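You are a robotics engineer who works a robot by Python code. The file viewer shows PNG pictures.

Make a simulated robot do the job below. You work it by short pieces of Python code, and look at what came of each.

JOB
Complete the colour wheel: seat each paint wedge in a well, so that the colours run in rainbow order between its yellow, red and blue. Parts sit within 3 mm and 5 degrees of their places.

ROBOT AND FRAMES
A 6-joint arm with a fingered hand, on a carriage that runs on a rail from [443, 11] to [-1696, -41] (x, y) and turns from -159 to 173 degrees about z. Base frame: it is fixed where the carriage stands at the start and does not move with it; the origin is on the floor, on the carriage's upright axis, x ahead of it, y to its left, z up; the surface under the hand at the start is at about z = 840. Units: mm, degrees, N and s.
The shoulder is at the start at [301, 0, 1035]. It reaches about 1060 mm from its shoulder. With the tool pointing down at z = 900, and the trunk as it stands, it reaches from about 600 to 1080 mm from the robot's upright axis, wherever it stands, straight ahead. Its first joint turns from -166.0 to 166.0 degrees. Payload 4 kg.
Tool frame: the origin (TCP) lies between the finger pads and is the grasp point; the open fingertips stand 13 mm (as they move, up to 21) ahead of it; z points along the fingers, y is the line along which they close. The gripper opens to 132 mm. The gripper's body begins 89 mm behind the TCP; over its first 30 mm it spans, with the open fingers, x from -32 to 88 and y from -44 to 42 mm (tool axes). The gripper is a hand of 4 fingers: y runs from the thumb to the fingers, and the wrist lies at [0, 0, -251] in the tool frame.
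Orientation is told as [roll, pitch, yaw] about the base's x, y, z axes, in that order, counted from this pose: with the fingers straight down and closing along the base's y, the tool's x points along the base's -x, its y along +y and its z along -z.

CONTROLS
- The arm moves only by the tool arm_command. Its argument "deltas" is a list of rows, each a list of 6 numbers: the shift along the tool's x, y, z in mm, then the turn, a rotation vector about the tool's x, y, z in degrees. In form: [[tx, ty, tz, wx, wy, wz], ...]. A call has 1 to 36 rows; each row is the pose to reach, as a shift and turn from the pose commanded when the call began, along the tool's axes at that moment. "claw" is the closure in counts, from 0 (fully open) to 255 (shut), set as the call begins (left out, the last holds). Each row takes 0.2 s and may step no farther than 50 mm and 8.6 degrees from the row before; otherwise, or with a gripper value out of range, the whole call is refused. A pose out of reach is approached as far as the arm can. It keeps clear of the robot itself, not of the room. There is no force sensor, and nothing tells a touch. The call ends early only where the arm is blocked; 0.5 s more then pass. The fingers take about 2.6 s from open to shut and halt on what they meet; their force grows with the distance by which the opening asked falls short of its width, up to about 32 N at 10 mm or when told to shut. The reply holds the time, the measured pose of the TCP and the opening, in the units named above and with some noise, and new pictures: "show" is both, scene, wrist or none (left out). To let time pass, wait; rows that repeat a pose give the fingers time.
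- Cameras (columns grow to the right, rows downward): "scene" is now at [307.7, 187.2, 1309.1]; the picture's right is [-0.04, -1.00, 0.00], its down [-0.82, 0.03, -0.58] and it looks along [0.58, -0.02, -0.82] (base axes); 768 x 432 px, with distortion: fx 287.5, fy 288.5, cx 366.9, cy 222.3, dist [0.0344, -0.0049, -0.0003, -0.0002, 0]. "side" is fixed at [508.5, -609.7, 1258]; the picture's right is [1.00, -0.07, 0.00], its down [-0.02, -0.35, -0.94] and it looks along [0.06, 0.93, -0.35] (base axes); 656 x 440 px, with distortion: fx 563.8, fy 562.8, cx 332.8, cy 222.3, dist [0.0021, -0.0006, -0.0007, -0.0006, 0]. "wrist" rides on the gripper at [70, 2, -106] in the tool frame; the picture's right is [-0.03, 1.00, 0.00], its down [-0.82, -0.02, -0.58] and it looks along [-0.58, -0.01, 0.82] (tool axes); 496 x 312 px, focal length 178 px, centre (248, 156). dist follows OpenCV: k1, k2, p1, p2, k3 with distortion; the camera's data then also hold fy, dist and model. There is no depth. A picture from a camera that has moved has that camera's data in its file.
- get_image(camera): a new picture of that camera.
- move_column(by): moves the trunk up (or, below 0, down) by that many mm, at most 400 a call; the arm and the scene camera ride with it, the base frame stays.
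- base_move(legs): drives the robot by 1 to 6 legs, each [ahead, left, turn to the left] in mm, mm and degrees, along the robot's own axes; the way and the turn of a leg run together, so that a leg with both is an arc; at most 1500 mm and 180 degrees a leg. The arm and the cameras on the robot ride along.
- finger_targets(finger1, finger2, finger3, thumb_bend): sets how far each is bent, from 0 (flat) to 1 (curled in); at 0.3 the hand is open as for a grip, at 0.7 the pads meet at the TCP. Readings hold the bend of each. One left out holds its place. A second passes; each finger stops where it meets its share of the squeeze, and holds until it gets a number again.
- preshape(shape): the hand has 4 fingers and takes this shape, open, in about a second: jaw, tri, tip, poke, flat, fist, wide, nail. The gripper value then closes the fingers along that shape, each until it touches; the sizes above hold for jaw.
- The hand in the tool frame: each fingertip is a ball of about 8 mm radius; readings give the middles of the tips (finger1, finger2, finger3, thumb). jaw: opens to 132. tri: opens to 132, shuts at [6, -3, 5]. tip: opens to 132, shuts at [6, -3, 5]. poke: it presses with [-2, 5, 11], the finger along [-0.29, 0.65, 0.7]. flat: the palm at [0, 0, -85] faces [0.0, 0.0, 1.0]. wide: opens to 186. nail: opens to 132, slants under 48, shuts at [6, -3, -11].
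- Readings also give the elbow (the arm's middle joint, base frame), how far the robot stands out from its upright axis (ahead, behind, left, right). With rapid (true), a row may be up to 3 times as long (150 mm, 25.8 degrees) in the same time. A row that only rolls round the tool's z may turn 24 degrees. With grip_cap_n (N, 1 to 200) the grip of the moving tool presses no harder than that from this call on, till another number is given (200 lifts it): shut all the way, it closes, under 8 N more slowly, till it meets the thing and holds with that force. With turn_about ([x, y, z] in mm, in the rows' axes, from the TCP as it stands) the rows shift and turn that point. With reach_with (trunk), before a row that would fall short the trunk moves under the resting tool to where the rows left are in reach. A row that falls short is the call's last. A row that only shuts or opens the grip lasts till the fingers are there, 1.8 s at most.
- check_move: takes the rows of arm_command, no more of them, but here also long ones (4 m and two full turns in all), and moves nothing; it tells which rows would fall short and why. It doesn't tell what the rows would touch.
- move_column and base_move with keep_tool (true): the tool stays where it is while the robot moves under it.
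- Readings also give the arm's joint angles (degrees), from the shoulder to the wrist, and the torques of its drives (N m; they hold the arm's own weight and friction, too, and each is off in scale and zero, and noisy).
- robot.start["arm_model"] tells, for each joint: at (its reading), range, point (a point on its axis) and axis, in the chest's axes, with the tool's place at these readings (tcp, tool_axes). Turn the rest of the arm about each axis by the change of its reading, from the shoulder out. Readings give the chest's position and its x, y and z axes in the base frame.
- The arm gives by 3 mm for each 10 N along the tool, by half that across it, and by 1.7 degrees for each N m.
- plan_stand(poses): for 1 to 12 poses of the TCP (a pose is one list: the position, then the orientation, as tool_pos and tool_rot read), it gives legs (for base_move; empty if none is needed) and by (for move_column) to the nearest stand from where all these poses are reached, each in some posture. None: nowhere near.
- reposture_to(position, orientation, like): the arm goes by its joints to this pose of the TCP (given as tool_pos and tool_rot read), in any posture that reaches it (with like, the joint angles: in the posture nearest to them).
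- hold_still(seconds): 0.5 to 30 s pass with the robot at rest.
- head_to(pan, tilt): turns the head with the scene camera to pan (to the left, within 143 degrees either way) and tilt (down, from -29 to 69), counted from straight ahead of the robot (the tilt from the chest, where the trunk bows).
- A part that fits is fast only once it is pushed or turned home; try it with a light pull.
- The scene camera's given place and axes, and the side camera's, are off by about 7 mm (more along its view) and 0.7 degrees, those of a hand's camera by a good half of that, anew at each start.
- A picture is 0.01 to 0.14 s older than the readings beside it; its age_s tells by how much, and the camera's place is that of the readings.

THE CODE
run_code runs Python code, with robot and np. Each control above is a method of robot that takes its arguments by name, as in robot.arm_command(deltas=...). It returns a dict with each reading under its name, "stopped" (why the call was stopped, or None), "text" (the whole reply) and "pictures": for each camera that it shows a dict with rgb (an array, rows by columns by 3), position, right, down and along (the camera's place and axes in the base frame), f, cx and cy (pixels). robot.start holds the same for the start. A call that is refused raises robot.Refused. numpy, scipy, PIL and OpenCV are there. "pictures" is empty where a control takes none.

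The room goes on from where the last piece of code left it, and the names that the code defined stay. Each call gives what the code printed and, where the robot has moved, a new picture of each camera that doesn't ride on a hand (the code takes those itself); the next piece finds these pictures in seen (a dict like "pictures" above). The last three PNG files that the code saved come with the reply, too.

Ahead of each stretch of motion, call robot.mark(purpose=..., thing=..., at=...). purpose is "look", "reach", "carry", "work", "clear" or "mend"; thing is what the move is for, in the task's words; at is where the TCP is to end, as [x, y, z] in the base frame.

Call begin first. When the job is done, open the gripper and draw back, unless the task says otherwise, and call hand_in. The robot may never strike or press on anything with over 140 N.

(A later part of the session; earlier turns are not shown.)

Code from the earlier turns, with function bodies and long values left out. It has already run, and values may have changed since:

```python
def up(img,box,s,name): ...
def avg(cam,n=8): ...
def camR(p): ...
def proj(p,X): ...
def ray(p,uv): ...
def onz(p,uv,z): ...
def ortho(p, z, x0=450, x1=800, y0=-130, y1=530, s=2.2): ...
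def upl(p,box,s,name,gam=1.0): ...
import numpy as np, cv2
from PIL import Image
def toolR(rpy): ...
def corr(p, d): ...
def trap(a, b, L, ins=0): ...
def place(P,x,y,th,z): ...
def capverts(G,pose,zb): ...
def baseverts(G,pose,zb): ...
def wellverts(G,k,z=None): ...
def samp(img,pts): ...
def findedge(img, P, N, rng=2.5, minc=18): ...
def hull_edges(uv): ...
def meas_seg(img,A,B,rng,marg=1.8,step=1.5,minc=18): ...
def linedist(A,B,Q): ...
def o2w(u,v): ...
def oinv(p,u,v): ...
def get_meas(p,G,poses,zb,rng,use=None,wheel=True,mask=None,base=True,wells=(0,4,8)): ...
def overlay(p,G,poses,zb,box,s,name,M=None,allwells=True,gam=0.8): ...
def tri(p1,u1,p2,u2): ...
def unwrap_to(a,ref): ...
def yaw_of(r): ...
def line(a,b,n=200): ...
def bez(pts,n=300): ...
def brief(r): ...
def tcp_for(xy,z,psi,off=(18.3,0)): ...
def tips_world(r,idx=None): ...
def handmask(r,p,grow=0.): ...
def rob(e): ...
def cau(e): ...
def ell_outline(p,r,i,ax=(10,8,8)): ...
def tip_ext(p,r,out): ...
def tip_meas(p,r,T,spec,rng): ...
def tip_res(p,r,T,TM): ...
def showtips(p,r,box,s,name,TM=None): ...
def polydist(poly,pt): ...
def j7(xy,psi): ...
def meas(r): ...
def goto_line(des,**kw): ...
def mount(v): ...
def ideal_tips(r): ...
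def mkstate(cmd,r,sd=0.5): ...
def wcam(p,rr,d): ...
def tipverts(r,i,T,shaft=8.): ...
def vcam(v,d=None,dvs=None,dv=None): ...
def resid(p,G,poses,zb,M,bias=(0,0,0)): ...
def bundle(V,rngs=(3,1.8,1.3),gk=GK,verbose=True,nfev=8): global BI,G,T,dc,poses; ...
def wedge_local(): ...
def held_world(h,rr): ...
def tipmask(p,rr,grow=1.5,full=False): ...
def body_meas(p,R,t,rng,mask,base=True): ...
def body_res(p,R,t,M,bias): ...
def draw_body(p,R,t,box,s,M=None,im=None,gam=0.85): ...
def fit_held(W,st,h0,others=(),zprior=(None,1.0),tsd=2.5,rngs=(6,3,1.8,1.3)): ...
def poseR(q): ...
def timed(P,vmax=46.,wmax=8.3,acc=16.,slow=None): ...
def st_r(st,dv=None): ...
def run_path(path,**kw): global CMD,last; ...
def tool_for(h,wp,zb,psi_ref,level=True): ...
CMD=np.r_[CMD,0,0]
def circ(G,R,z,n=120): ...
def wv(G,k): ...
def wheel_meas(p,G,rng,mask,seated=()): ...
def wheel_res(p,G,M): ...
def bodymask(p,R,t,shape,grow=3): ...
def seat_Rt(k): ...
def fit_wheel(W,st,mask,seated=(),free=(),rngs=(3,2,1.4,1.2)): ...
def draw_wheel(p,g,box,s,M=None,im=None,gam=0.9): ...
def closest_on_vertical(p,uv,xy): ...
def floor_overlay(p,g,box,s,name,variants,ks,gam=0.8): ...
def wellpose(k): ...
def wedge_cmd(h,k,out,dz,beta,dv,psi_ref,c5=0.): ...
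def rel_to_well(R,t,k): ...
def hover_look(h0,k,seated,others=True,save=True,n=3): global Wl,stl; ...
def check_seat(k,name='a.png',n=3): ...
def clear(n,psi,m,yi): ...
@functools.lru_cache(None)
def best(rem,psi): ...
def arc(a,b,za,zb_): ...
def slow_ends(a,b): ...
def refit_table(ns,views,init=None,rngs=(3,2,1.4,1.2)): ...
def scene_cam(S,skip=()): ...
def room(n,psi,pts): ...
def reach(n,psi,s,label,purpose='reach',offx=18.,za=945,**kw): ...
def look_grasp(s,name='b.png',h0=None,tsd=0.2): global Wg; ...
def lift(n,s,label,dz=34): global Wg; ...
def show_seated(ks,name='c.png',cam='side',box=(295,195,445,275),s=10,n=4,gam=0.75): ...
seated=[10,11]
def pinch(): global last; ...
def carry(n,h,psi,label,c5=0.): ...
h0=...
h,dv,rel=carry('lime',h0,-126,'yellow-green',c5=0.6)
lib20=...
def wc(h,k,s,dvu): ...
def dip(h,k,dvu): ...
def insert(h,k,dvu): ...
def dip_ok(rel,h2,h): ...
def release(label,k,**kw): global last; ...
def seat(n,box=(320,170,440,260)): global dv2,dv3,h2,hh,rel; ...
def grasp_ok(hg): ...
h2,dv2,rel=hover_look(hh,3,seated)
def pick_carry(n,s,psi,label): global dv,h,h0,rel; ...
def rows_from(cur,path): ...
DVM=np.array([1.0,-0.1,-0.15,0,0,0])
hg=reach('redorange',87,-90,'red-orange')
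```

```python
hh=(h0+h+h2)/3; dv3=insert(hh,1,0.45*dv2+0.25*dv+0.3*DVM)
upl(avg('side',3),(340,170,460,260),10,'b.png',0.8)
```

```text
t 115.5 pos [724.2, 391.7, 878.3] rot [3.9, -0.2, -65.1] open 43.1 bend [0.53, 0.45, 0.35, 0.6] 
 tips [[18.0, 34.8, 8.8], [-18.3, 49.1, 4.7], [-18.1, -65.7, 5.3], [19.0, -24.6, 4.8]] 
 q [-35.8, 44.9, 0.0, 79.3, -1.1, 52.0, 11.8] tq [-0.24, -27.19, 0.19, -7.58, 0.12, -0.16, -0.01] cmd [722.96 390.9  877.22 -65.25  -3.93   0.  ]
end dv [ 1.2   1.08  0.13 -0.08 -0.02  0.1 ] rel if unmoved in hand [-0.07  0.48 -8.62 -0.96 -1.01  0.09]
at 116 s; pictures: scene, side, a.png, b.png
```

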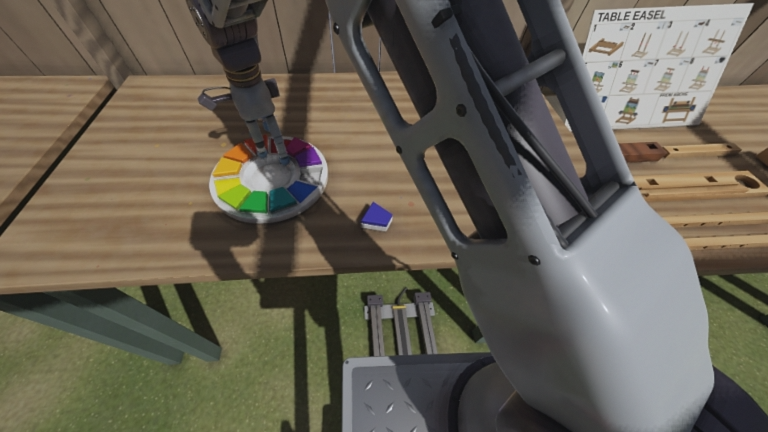

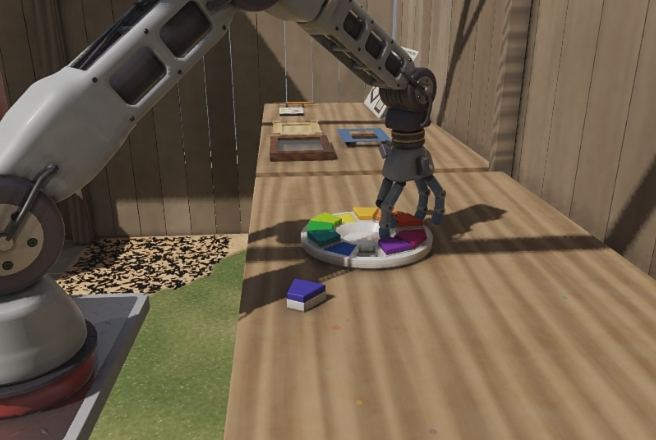

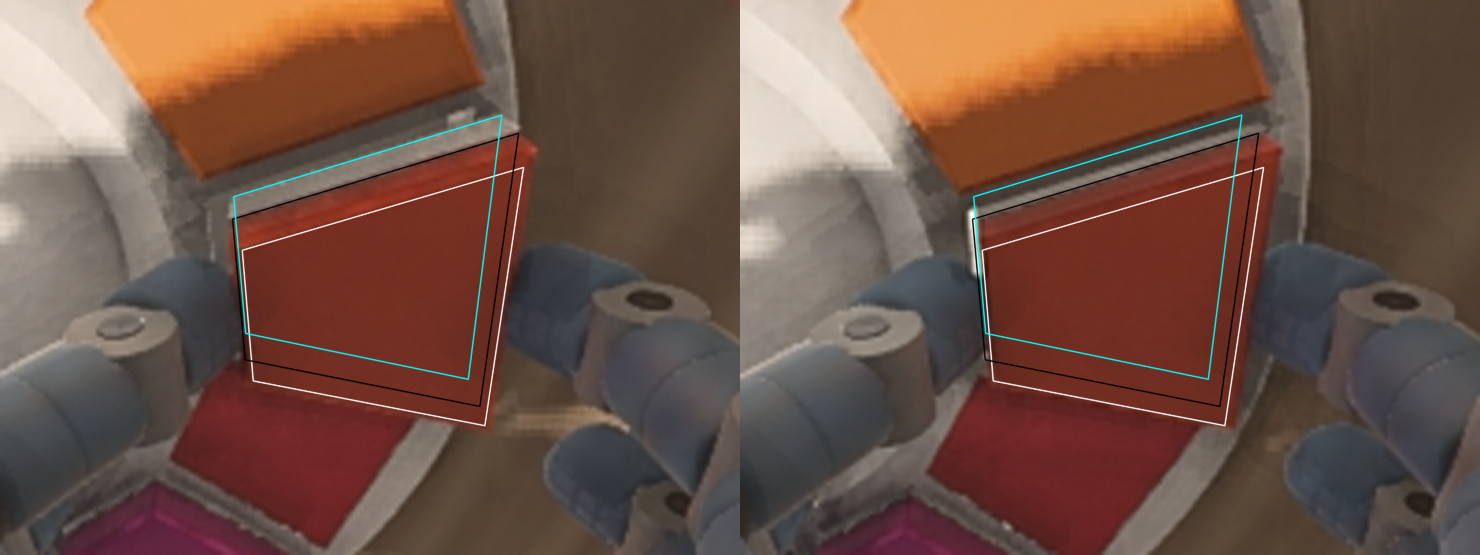

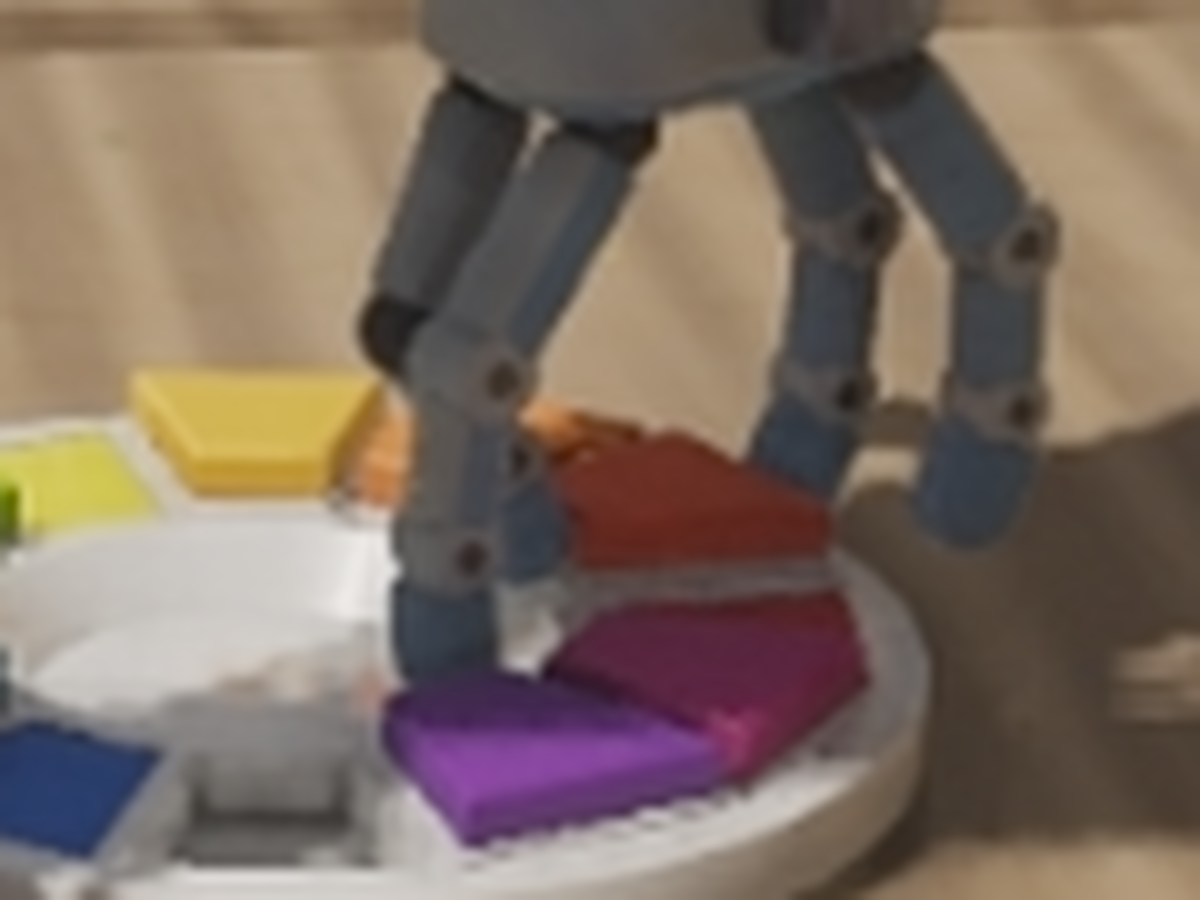

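```python
print(np.round(CMD,2))
release('red-orange',1)
```

```text
[722.96 390.9  877.22 -65.25  -3.93   0.  ]
t 116.8 pos [724.1, 392.0, 878.5] rot [4.0, -0.1, -65.1] open 67.7 bend [0.5, 0.45, 0.35, 0.49] 
 tips [[18.7, 40.6, 5.3], [-18.3, 49.1, 4.7], [-18.1, -65.7, 5.3], [18.5, -41.4, 6.0]] 
 q [-35.8, 44.9, 0.0, 79.3, -1.1, 51.9, 11.8] tq [0.42, -27.32, 0.31, -7.58, 0.02, -0.1, 0.04] cmd [722.96 390.9  877.22 -65.25  -3.93   0.  ]
dv [ 1.08  1.36  0.4  -0.03 -0.07  0.12]
at 117 s; pictures: scene, side, a.png, c.png
```

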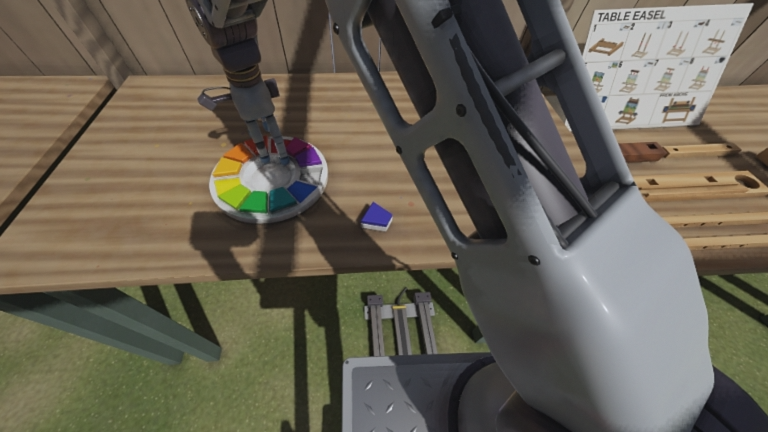

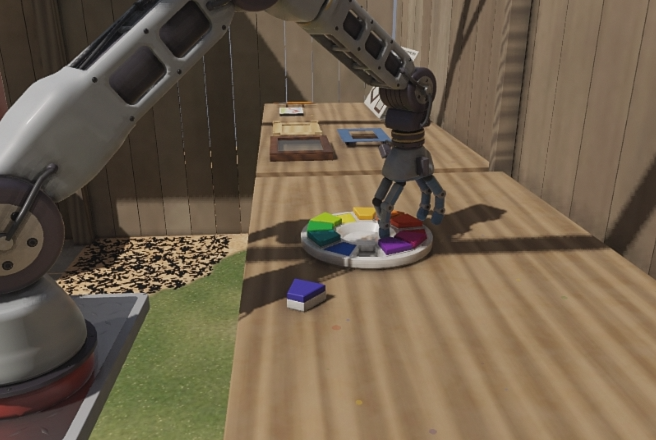

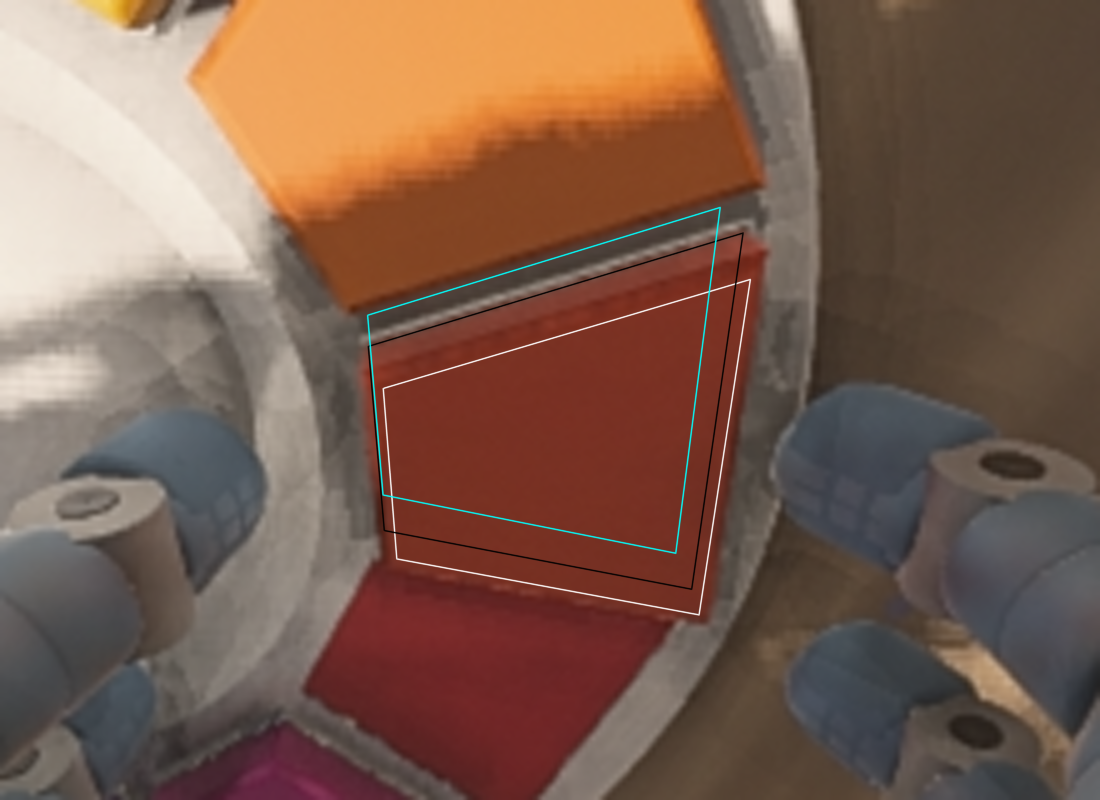

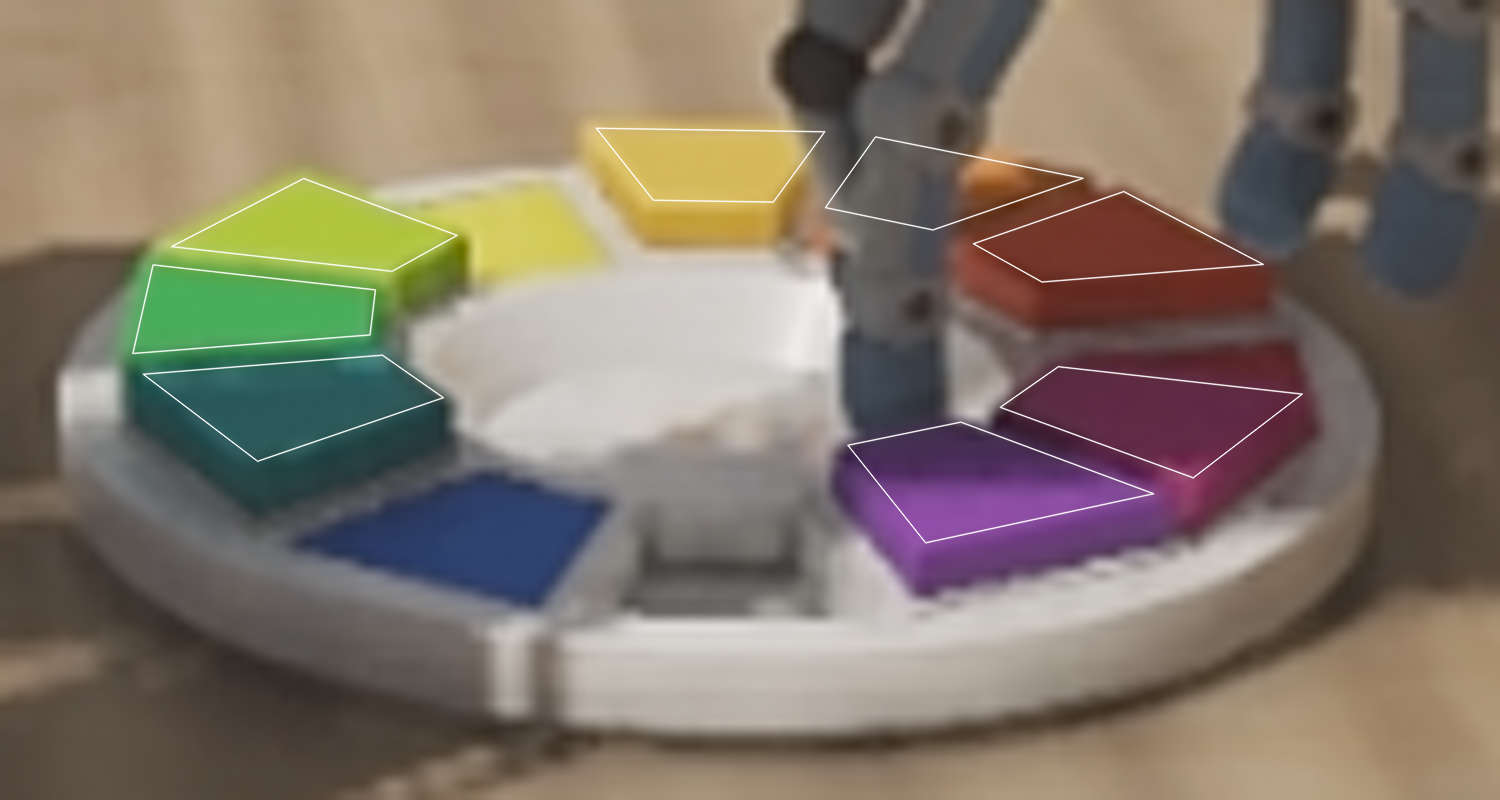

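```python
hg=reach('indigo',-28,-90,'blue-violet')
print('hg',hg)
ok=grasp_ok(hg)
print('ok',ok)
if ok: pick_carry('indigo',-90,-186,'blue-violet')
```

```text
11 every row is in reach
t 119.4 pos [532.1, 139.6, 866.2] rot [0.1, 0.3, -28.5] open 67.6 bend [0.5, 0.45, 0.35, 0.49] 
 tips [[18.7, 40.6, 5.3], [-18.3, 49.1, 4.7], [-18.1, -65.7, 5.3], [18.5, -41.4, 6.0]] 
 q [-21.3, 17.9, 0.0, 132.9, 0.4, 29.3, -40.6] tq [0.64, -14.54, 0.27, -5.23, -0.06, -0.1, 0.06] cmd [531.85 139.65 865.74 -28.24   0.     0.  ]
in tool [18.69  1.03 22.17 90.36 -0.01 -0.02] 0.14 61
hg [18.69134763  1.02776323 22.17326664 90.35761284 -0.01283033 -0.02036303]
ok True
pinch open 42.9 [17.4, 33.2, 8.0] [18.2, -26.0, 5.9]
t 121.7 pos [532.4, 140.7, 899.8] rot [0.1, 0.2, -28.5] open 42.9 bend [0.54, 0.45, 0.35, 0.6] 
 tips [[17.3, 32.6, 9.2], [-18.3, 49.1, 4.7], [-18.1, -65.7, 5.3], [19.8, -25.7, 5.1]] 
 q [-21.4, 13.8, 0.0, 131.4, 0.3, 34.8, -40.4] tq [0.37, -13.29, 0.26, -5.66, 0.05, 0.04, 0.02] cmd [531.85 139.65 899.74 -28.24   0.     0.  ]
in tool [19.74  3.27 22.98 89.49  2.45 -0.17] [0.19 0.28 0.34 0.38 0.99 0.8 ] 0.18 63
23 every row is in reach
t 126.8 pos [611.7, 295.7, 894.2] rot [8.9, -0.2, 174.5] open 42.9 bend [0.54, 0.45, 0.35, 0.6] 
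 tips [[17.3, 32.6, 9.2], [-18.3, 49.1, 4.7], [-18.1, -65.7, 5.3], [19.8, -25.7, 5.1]] 
 q [-37.0, 32.0, 0.0, 101.7, -8.1, 52.9, 137.9] tq [0.63, -22.92, 0.12, -6.43, -0.19, 0.05, -0.02] cmd [ 611.38  295.24  894.53 -185.79   -9.02    0.  ]
held [19.97  3.29 22.79 89.11  2.52 -1.54] sd [0.19 0.3  0.36 0.37 0.99 0.74] res 0.21 52
dv [ 2.08 -0.58 -0.79 -0.04  0.14  0.28] sd [0.26 0.14 0.24 0.1  0.16 0.13] res 0.15 112
rel out,ccw,up,roll,pitch,yaw [ 4.27  1.35  9.5  -1.57 -6.57 -0.21]
at 127 s; pictures: scene, side, b.png, a.png
```

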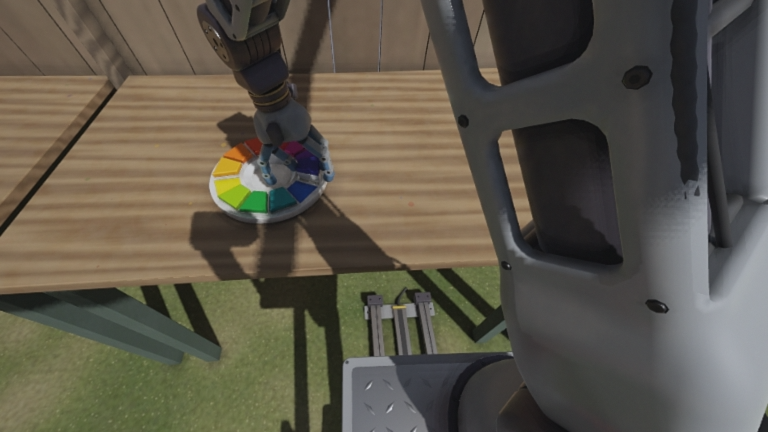

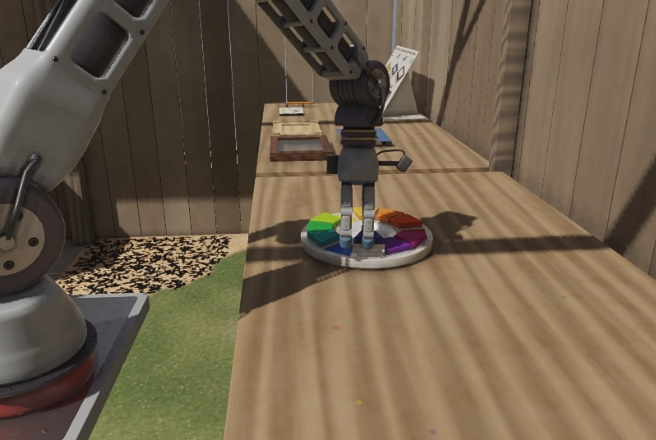

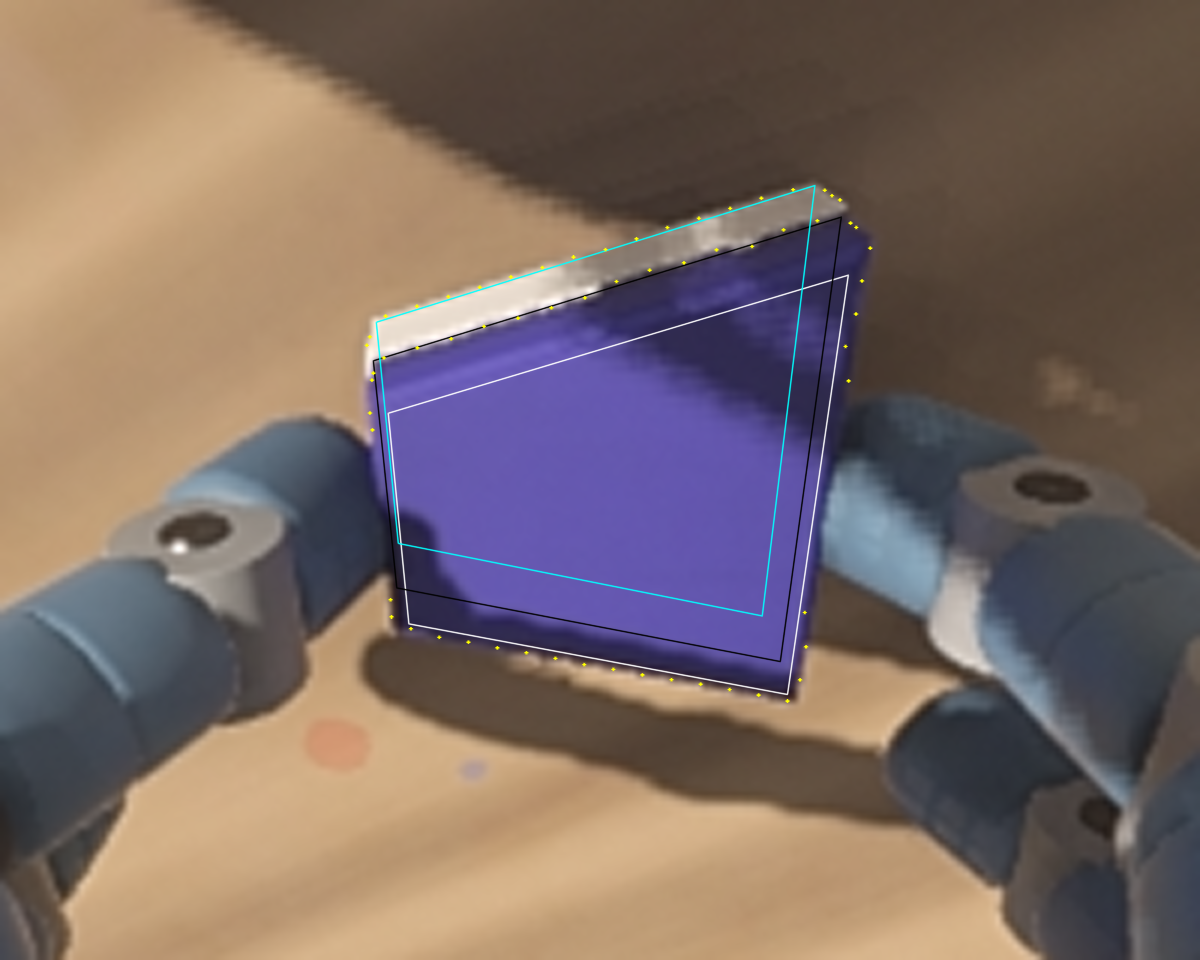

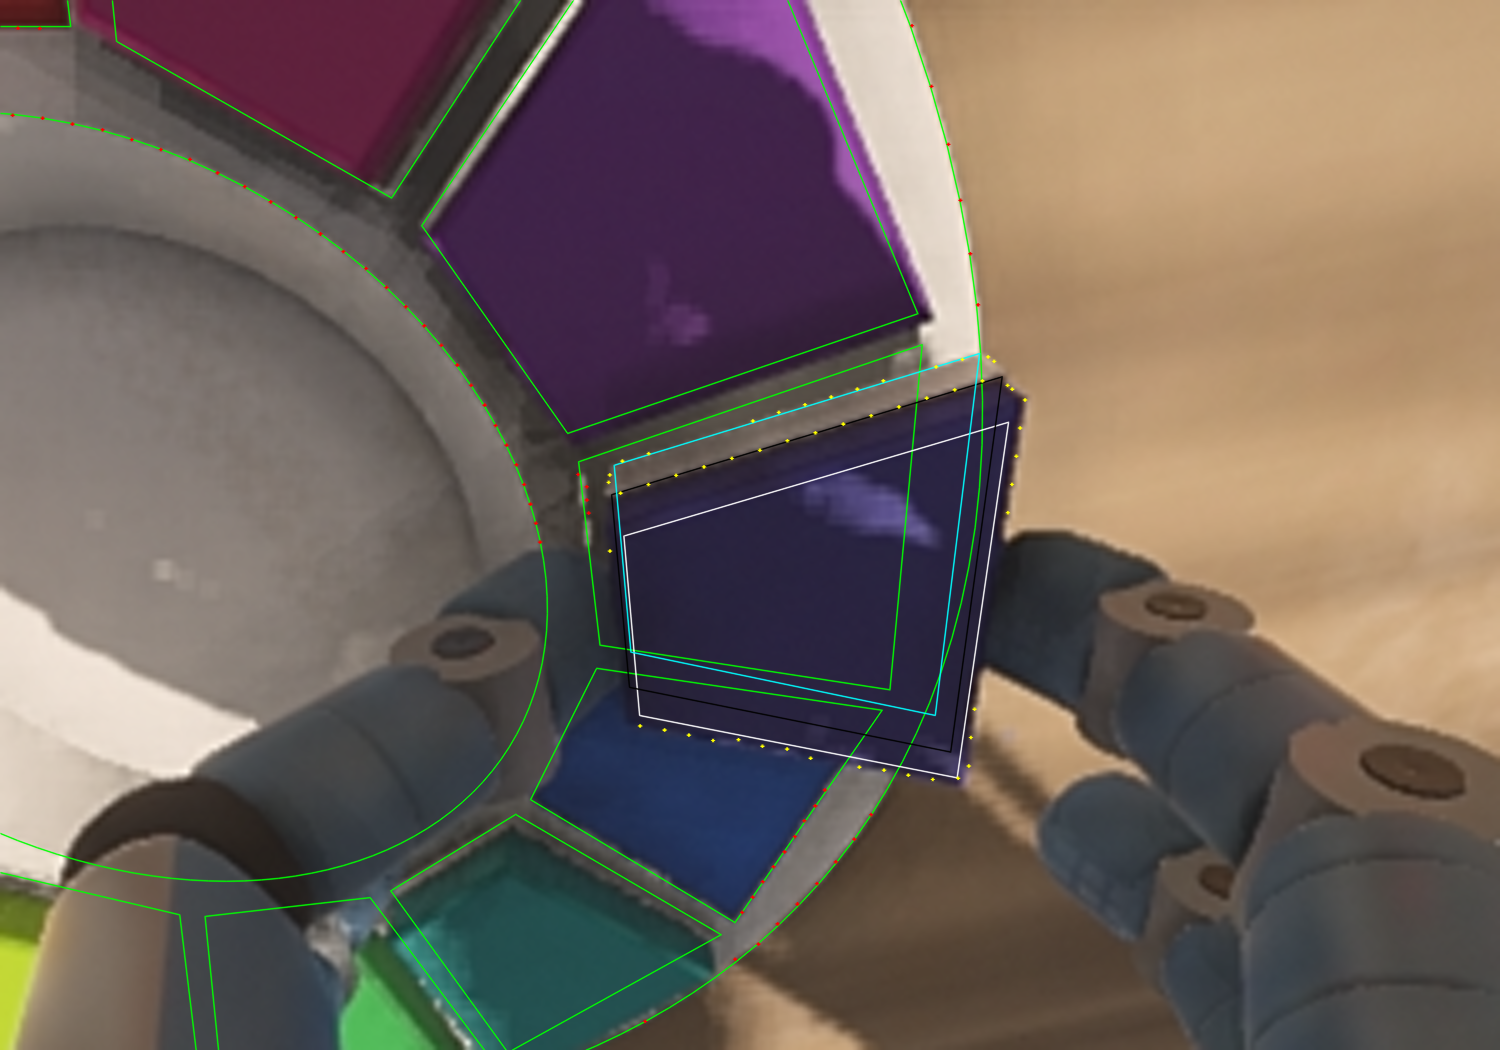

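```python
exec(lib20.replace("(-0.3,-7.3,1.5)","(-0.3,-6.8,1.2)").replace("(-0.7,-5.2,2.8)","(-0.7,-4.9,2.6)"))
seat('indigo',box=(310,190,430,280))
```

```text
t 127.6 pos [611.5, 296.6, 885.6] rot [8.9, -0.1, 174.5] open 42.9 bend [0.54, 0.45, 0.35, 0.6] 
 tips [[17.3, 32.6, 9.2], [-18.3, 49.1, 4.7], [-18.1, -65.7, 5.3], [19.8, -25.7, 5.1]] 
 q [-37.2, 32.7, 0.0, 102.1, -8.3, 51.8, 138.3] tq [-0.2, -22.12, 0.16, -6.64, -0.11, 0.11, 0.07] cmd [ 610.6   295.39  885.07 -185.77   -8.77    0.  ]
held [20.2   3.77 22.68 89.26  1.44 -1.01] sd [0.2  0.34 0.36 0.39 1.05 0.69] res 0.2 52
dv [ 1.64 -0.24  0.1  -0.18  0.04  0.21] sd [0.27 0.13 0.21 0.1  0.15 0.14] res 0.14 98
rel out,ccw,up,roll,pitch,yaw [ 4.34  0.35  1.15 -0.94 -7.53 -0.06]
t 128.9 pos [611.4, 297.8, 879.0] rot [3.6, -0.2, 174.1] open 42.9 bend [0.54, 0.45, 0.35, 0.6] 
 tips [[18.0, 33.5, 9.0], [-18.3, 49.1, 4.7], [-18.1, -65.7, 5.3], [19.1, -24.1, 4.6]] 
 q [-35.5, 31.4, 0.0, 105.1, -3.6, 46.0, 134.1] tq [0.28, -22.33, 0.18, -6.41, 0.04, -0.08, 0.02] cmd [ 610.86  297.71  878.17 -185.76   -3.53    0.  ]
end dv [ 1.76 -0.16  1.35 -0.03  0.06 -0.05] rel if unmoved in hand [-0.39  0.16 -5.26 -0.94 -1.24 -0.24]
at 129 s; pictures: scene, side, a.png, b.png
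```

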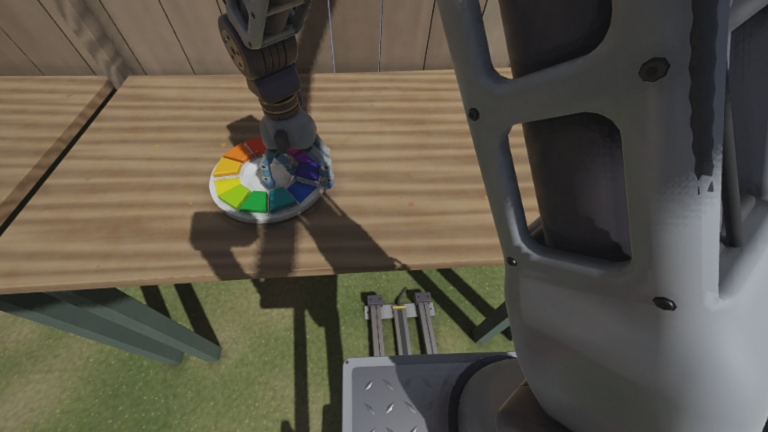

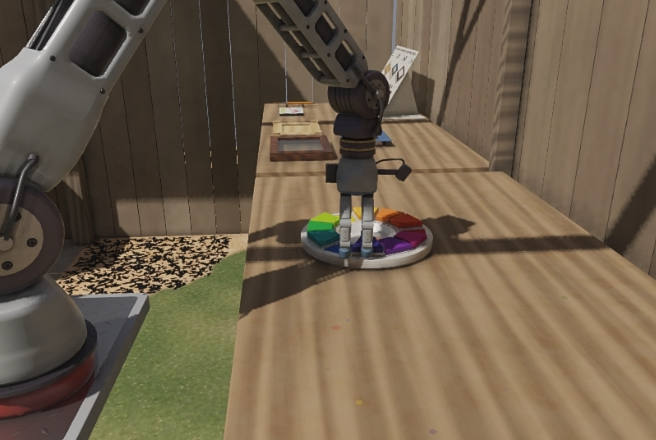

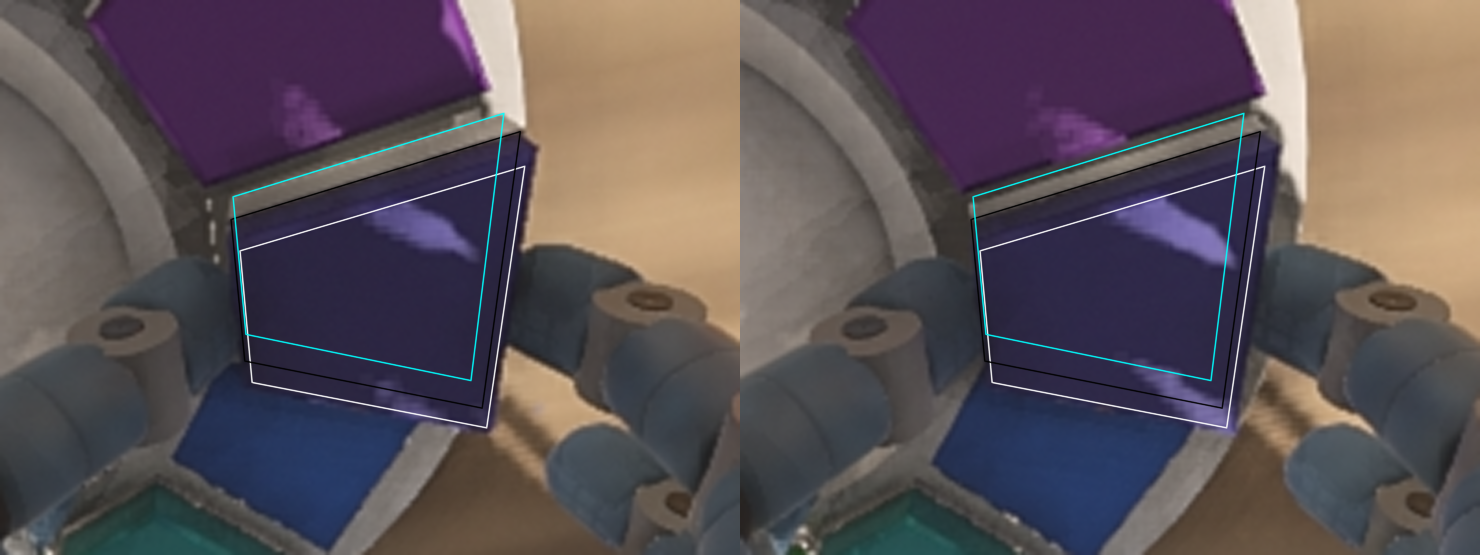

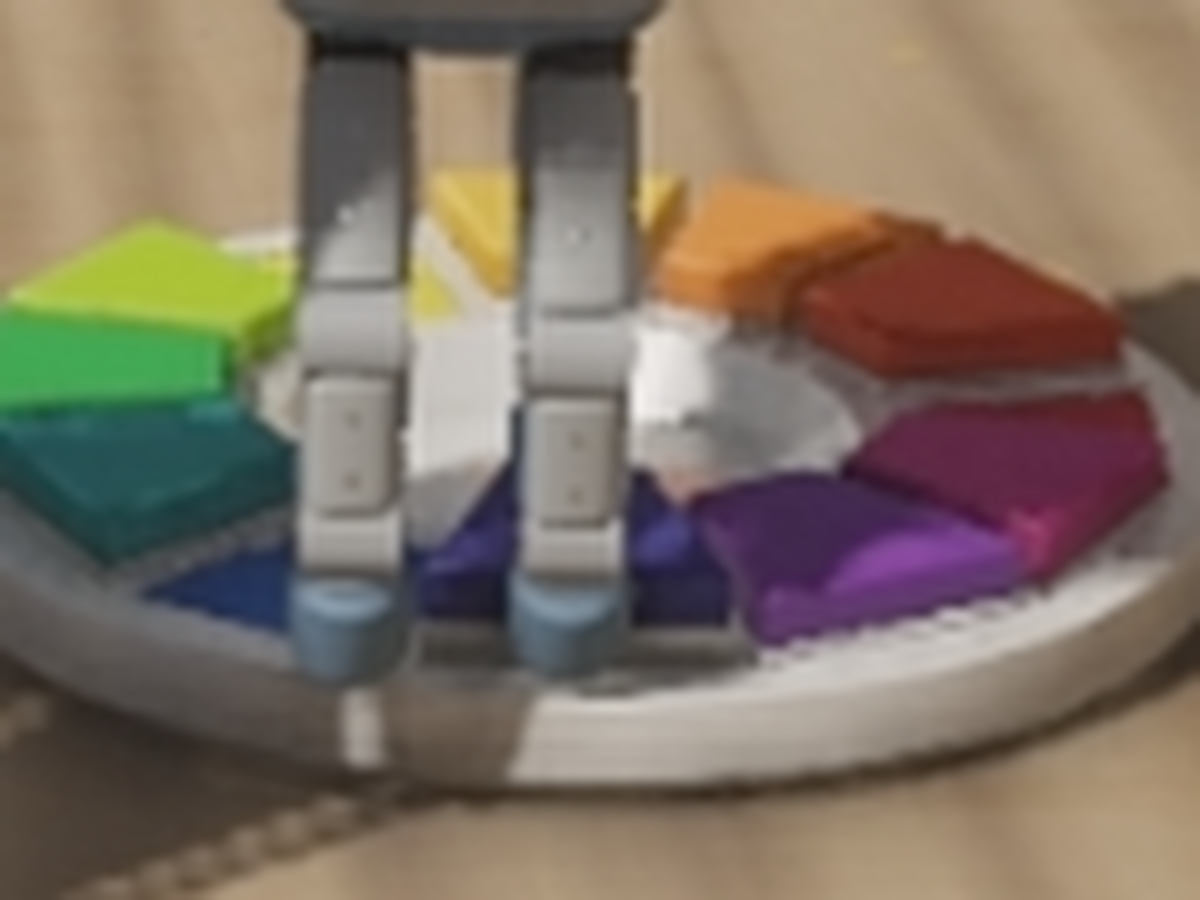

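```python
release('blue-violet',9)
```

```text
t 129.8 pos [611.4, 298.2, 879.1] rot [3.6, -0.2, 174.1] open 69.4 bend [0.49, 0.45, 0.35, 0.46] 
 tips [[17.8, 42.0, 6.3], [-18.3, 49.1, 4.7], [-18.1, -65.7, 5.3], [18.0, -43.5, 4.3]] 
 q [-35.5, 31.5, 0.0, 105.2, -3.6, 45.9, 134.1] tq [0.44, -22.07, 0.19, -6.32, -0.04, -0.01, 0.04] cmd [ 610.86  297.71  878.17 -185.76   -3.53    0.  ]
dv [ 1.64 -0.11  0.45 -0.03  0.04 -0.06]
at 130 s; pictures: scene, side, a.png, c.png
```

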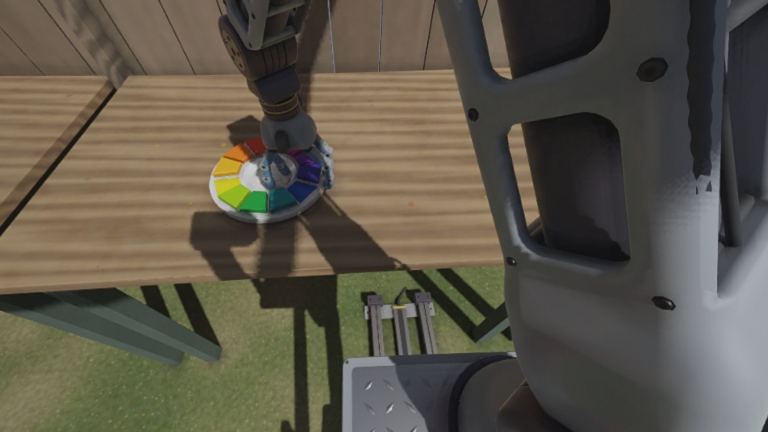

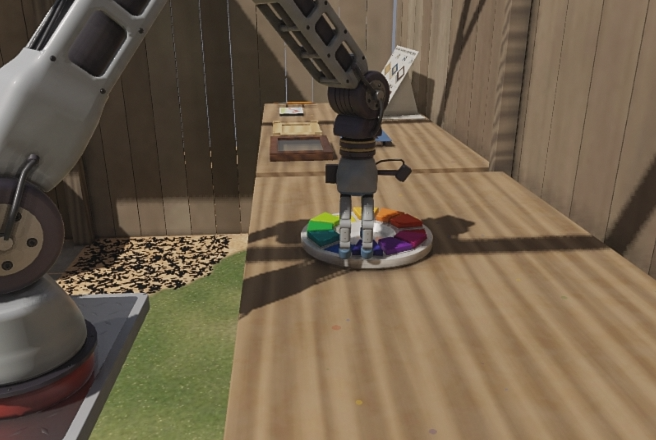

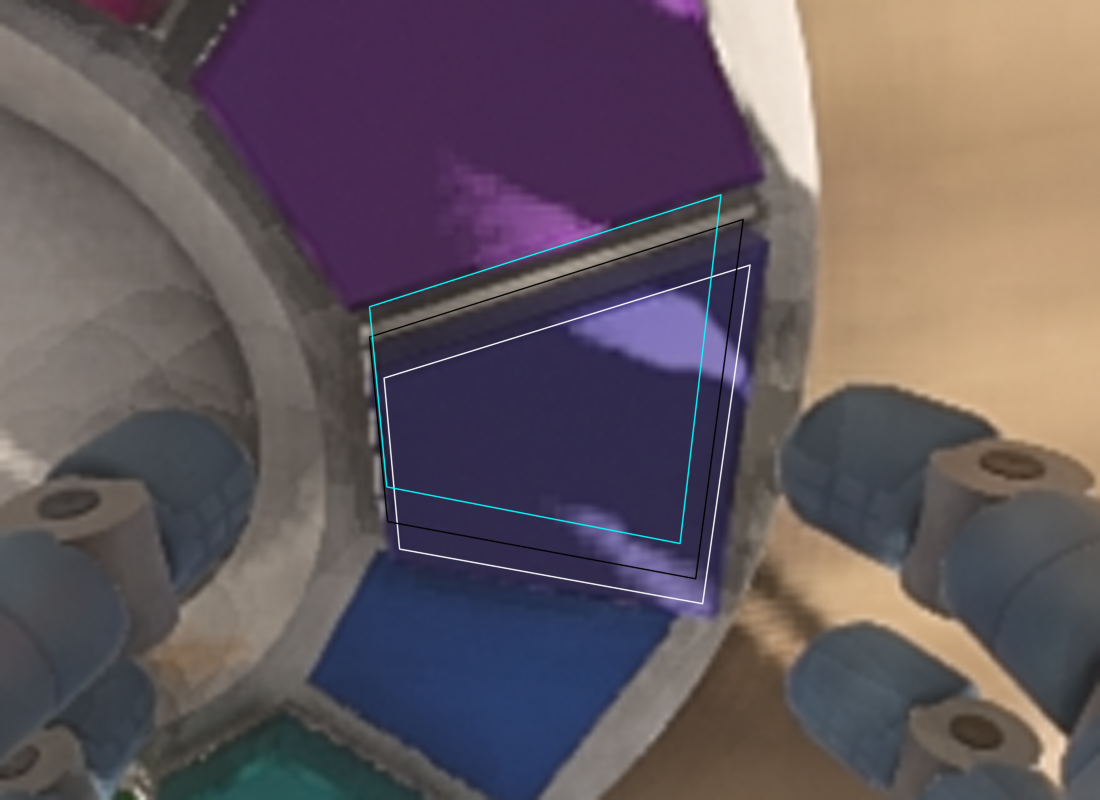

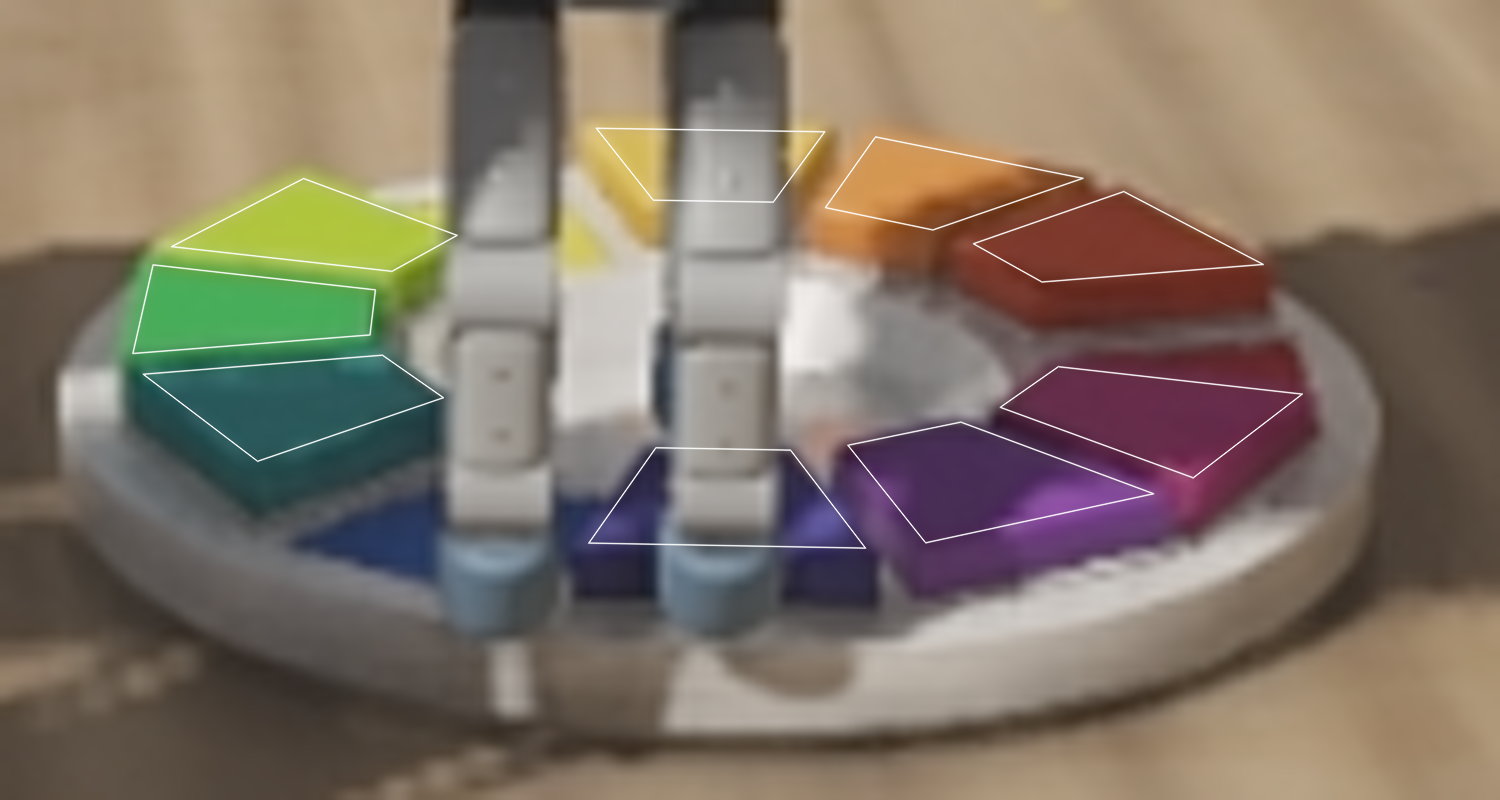

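```python
a=CMD.copy(); tg=np.array([600,240,1030,a[3],0,0.])
path=timed(bez([a,a+[0,0,70,0,0,0],[a[0],a[1],1000,a[3],0,0],tg]),vmax=46,acc=18)
c=robot.check_move(deltas=rows_from(CMD,path))['text']; print(len(path),c.split('\n')[0])
assert c.startswith('every row')
robot.mark(purpose='clear',thing='colour wheel',at=tg[:3].tolist())
r=run_path(path,claw=0); brief(r)
print(seated)
show_seated(seated)
show_seated(seated,name='b.png',cam='scene',box=(200,130,340,230))
W=avg('wrist',3)
im=np.clip(np.asarray(W['rgb'],float),0,255).astype(np.uint8)
Image.fromarray(cv2.resize(im,None,fx=3,fy=3,interpolation=cv2.INTER_CUBIC)).save('a.png')
```

```text
6 every row is in reach
t 131.4 pos [599.6, 240.8, 1030.6] rot [-0.1, 0.1, 174.2] open 131.8 bend [0.3, 0.3, 0.3, 0.3] 
 tips [[18.5, 74.2, 6.3], [-18.2, 73.6, 5.0], [-18.7, -73.9, 5.9], [18.8, -74.2, 5.4]] 
 q [-29.6, 14.6, 0.0, 105.3, 0.0, 60.0, 125.4] tq [0.1, -16.26, 0.17, -8.01, -0.05, 0.01, 0.06] cmd [ 600.    240.   1030.   -185.76    0.      0.  ]
[10, 11, 5, 2, 3, 6, 7, 1, 9]
at 131 s; pictures: scene, side, c.png, b.png, a.png
```

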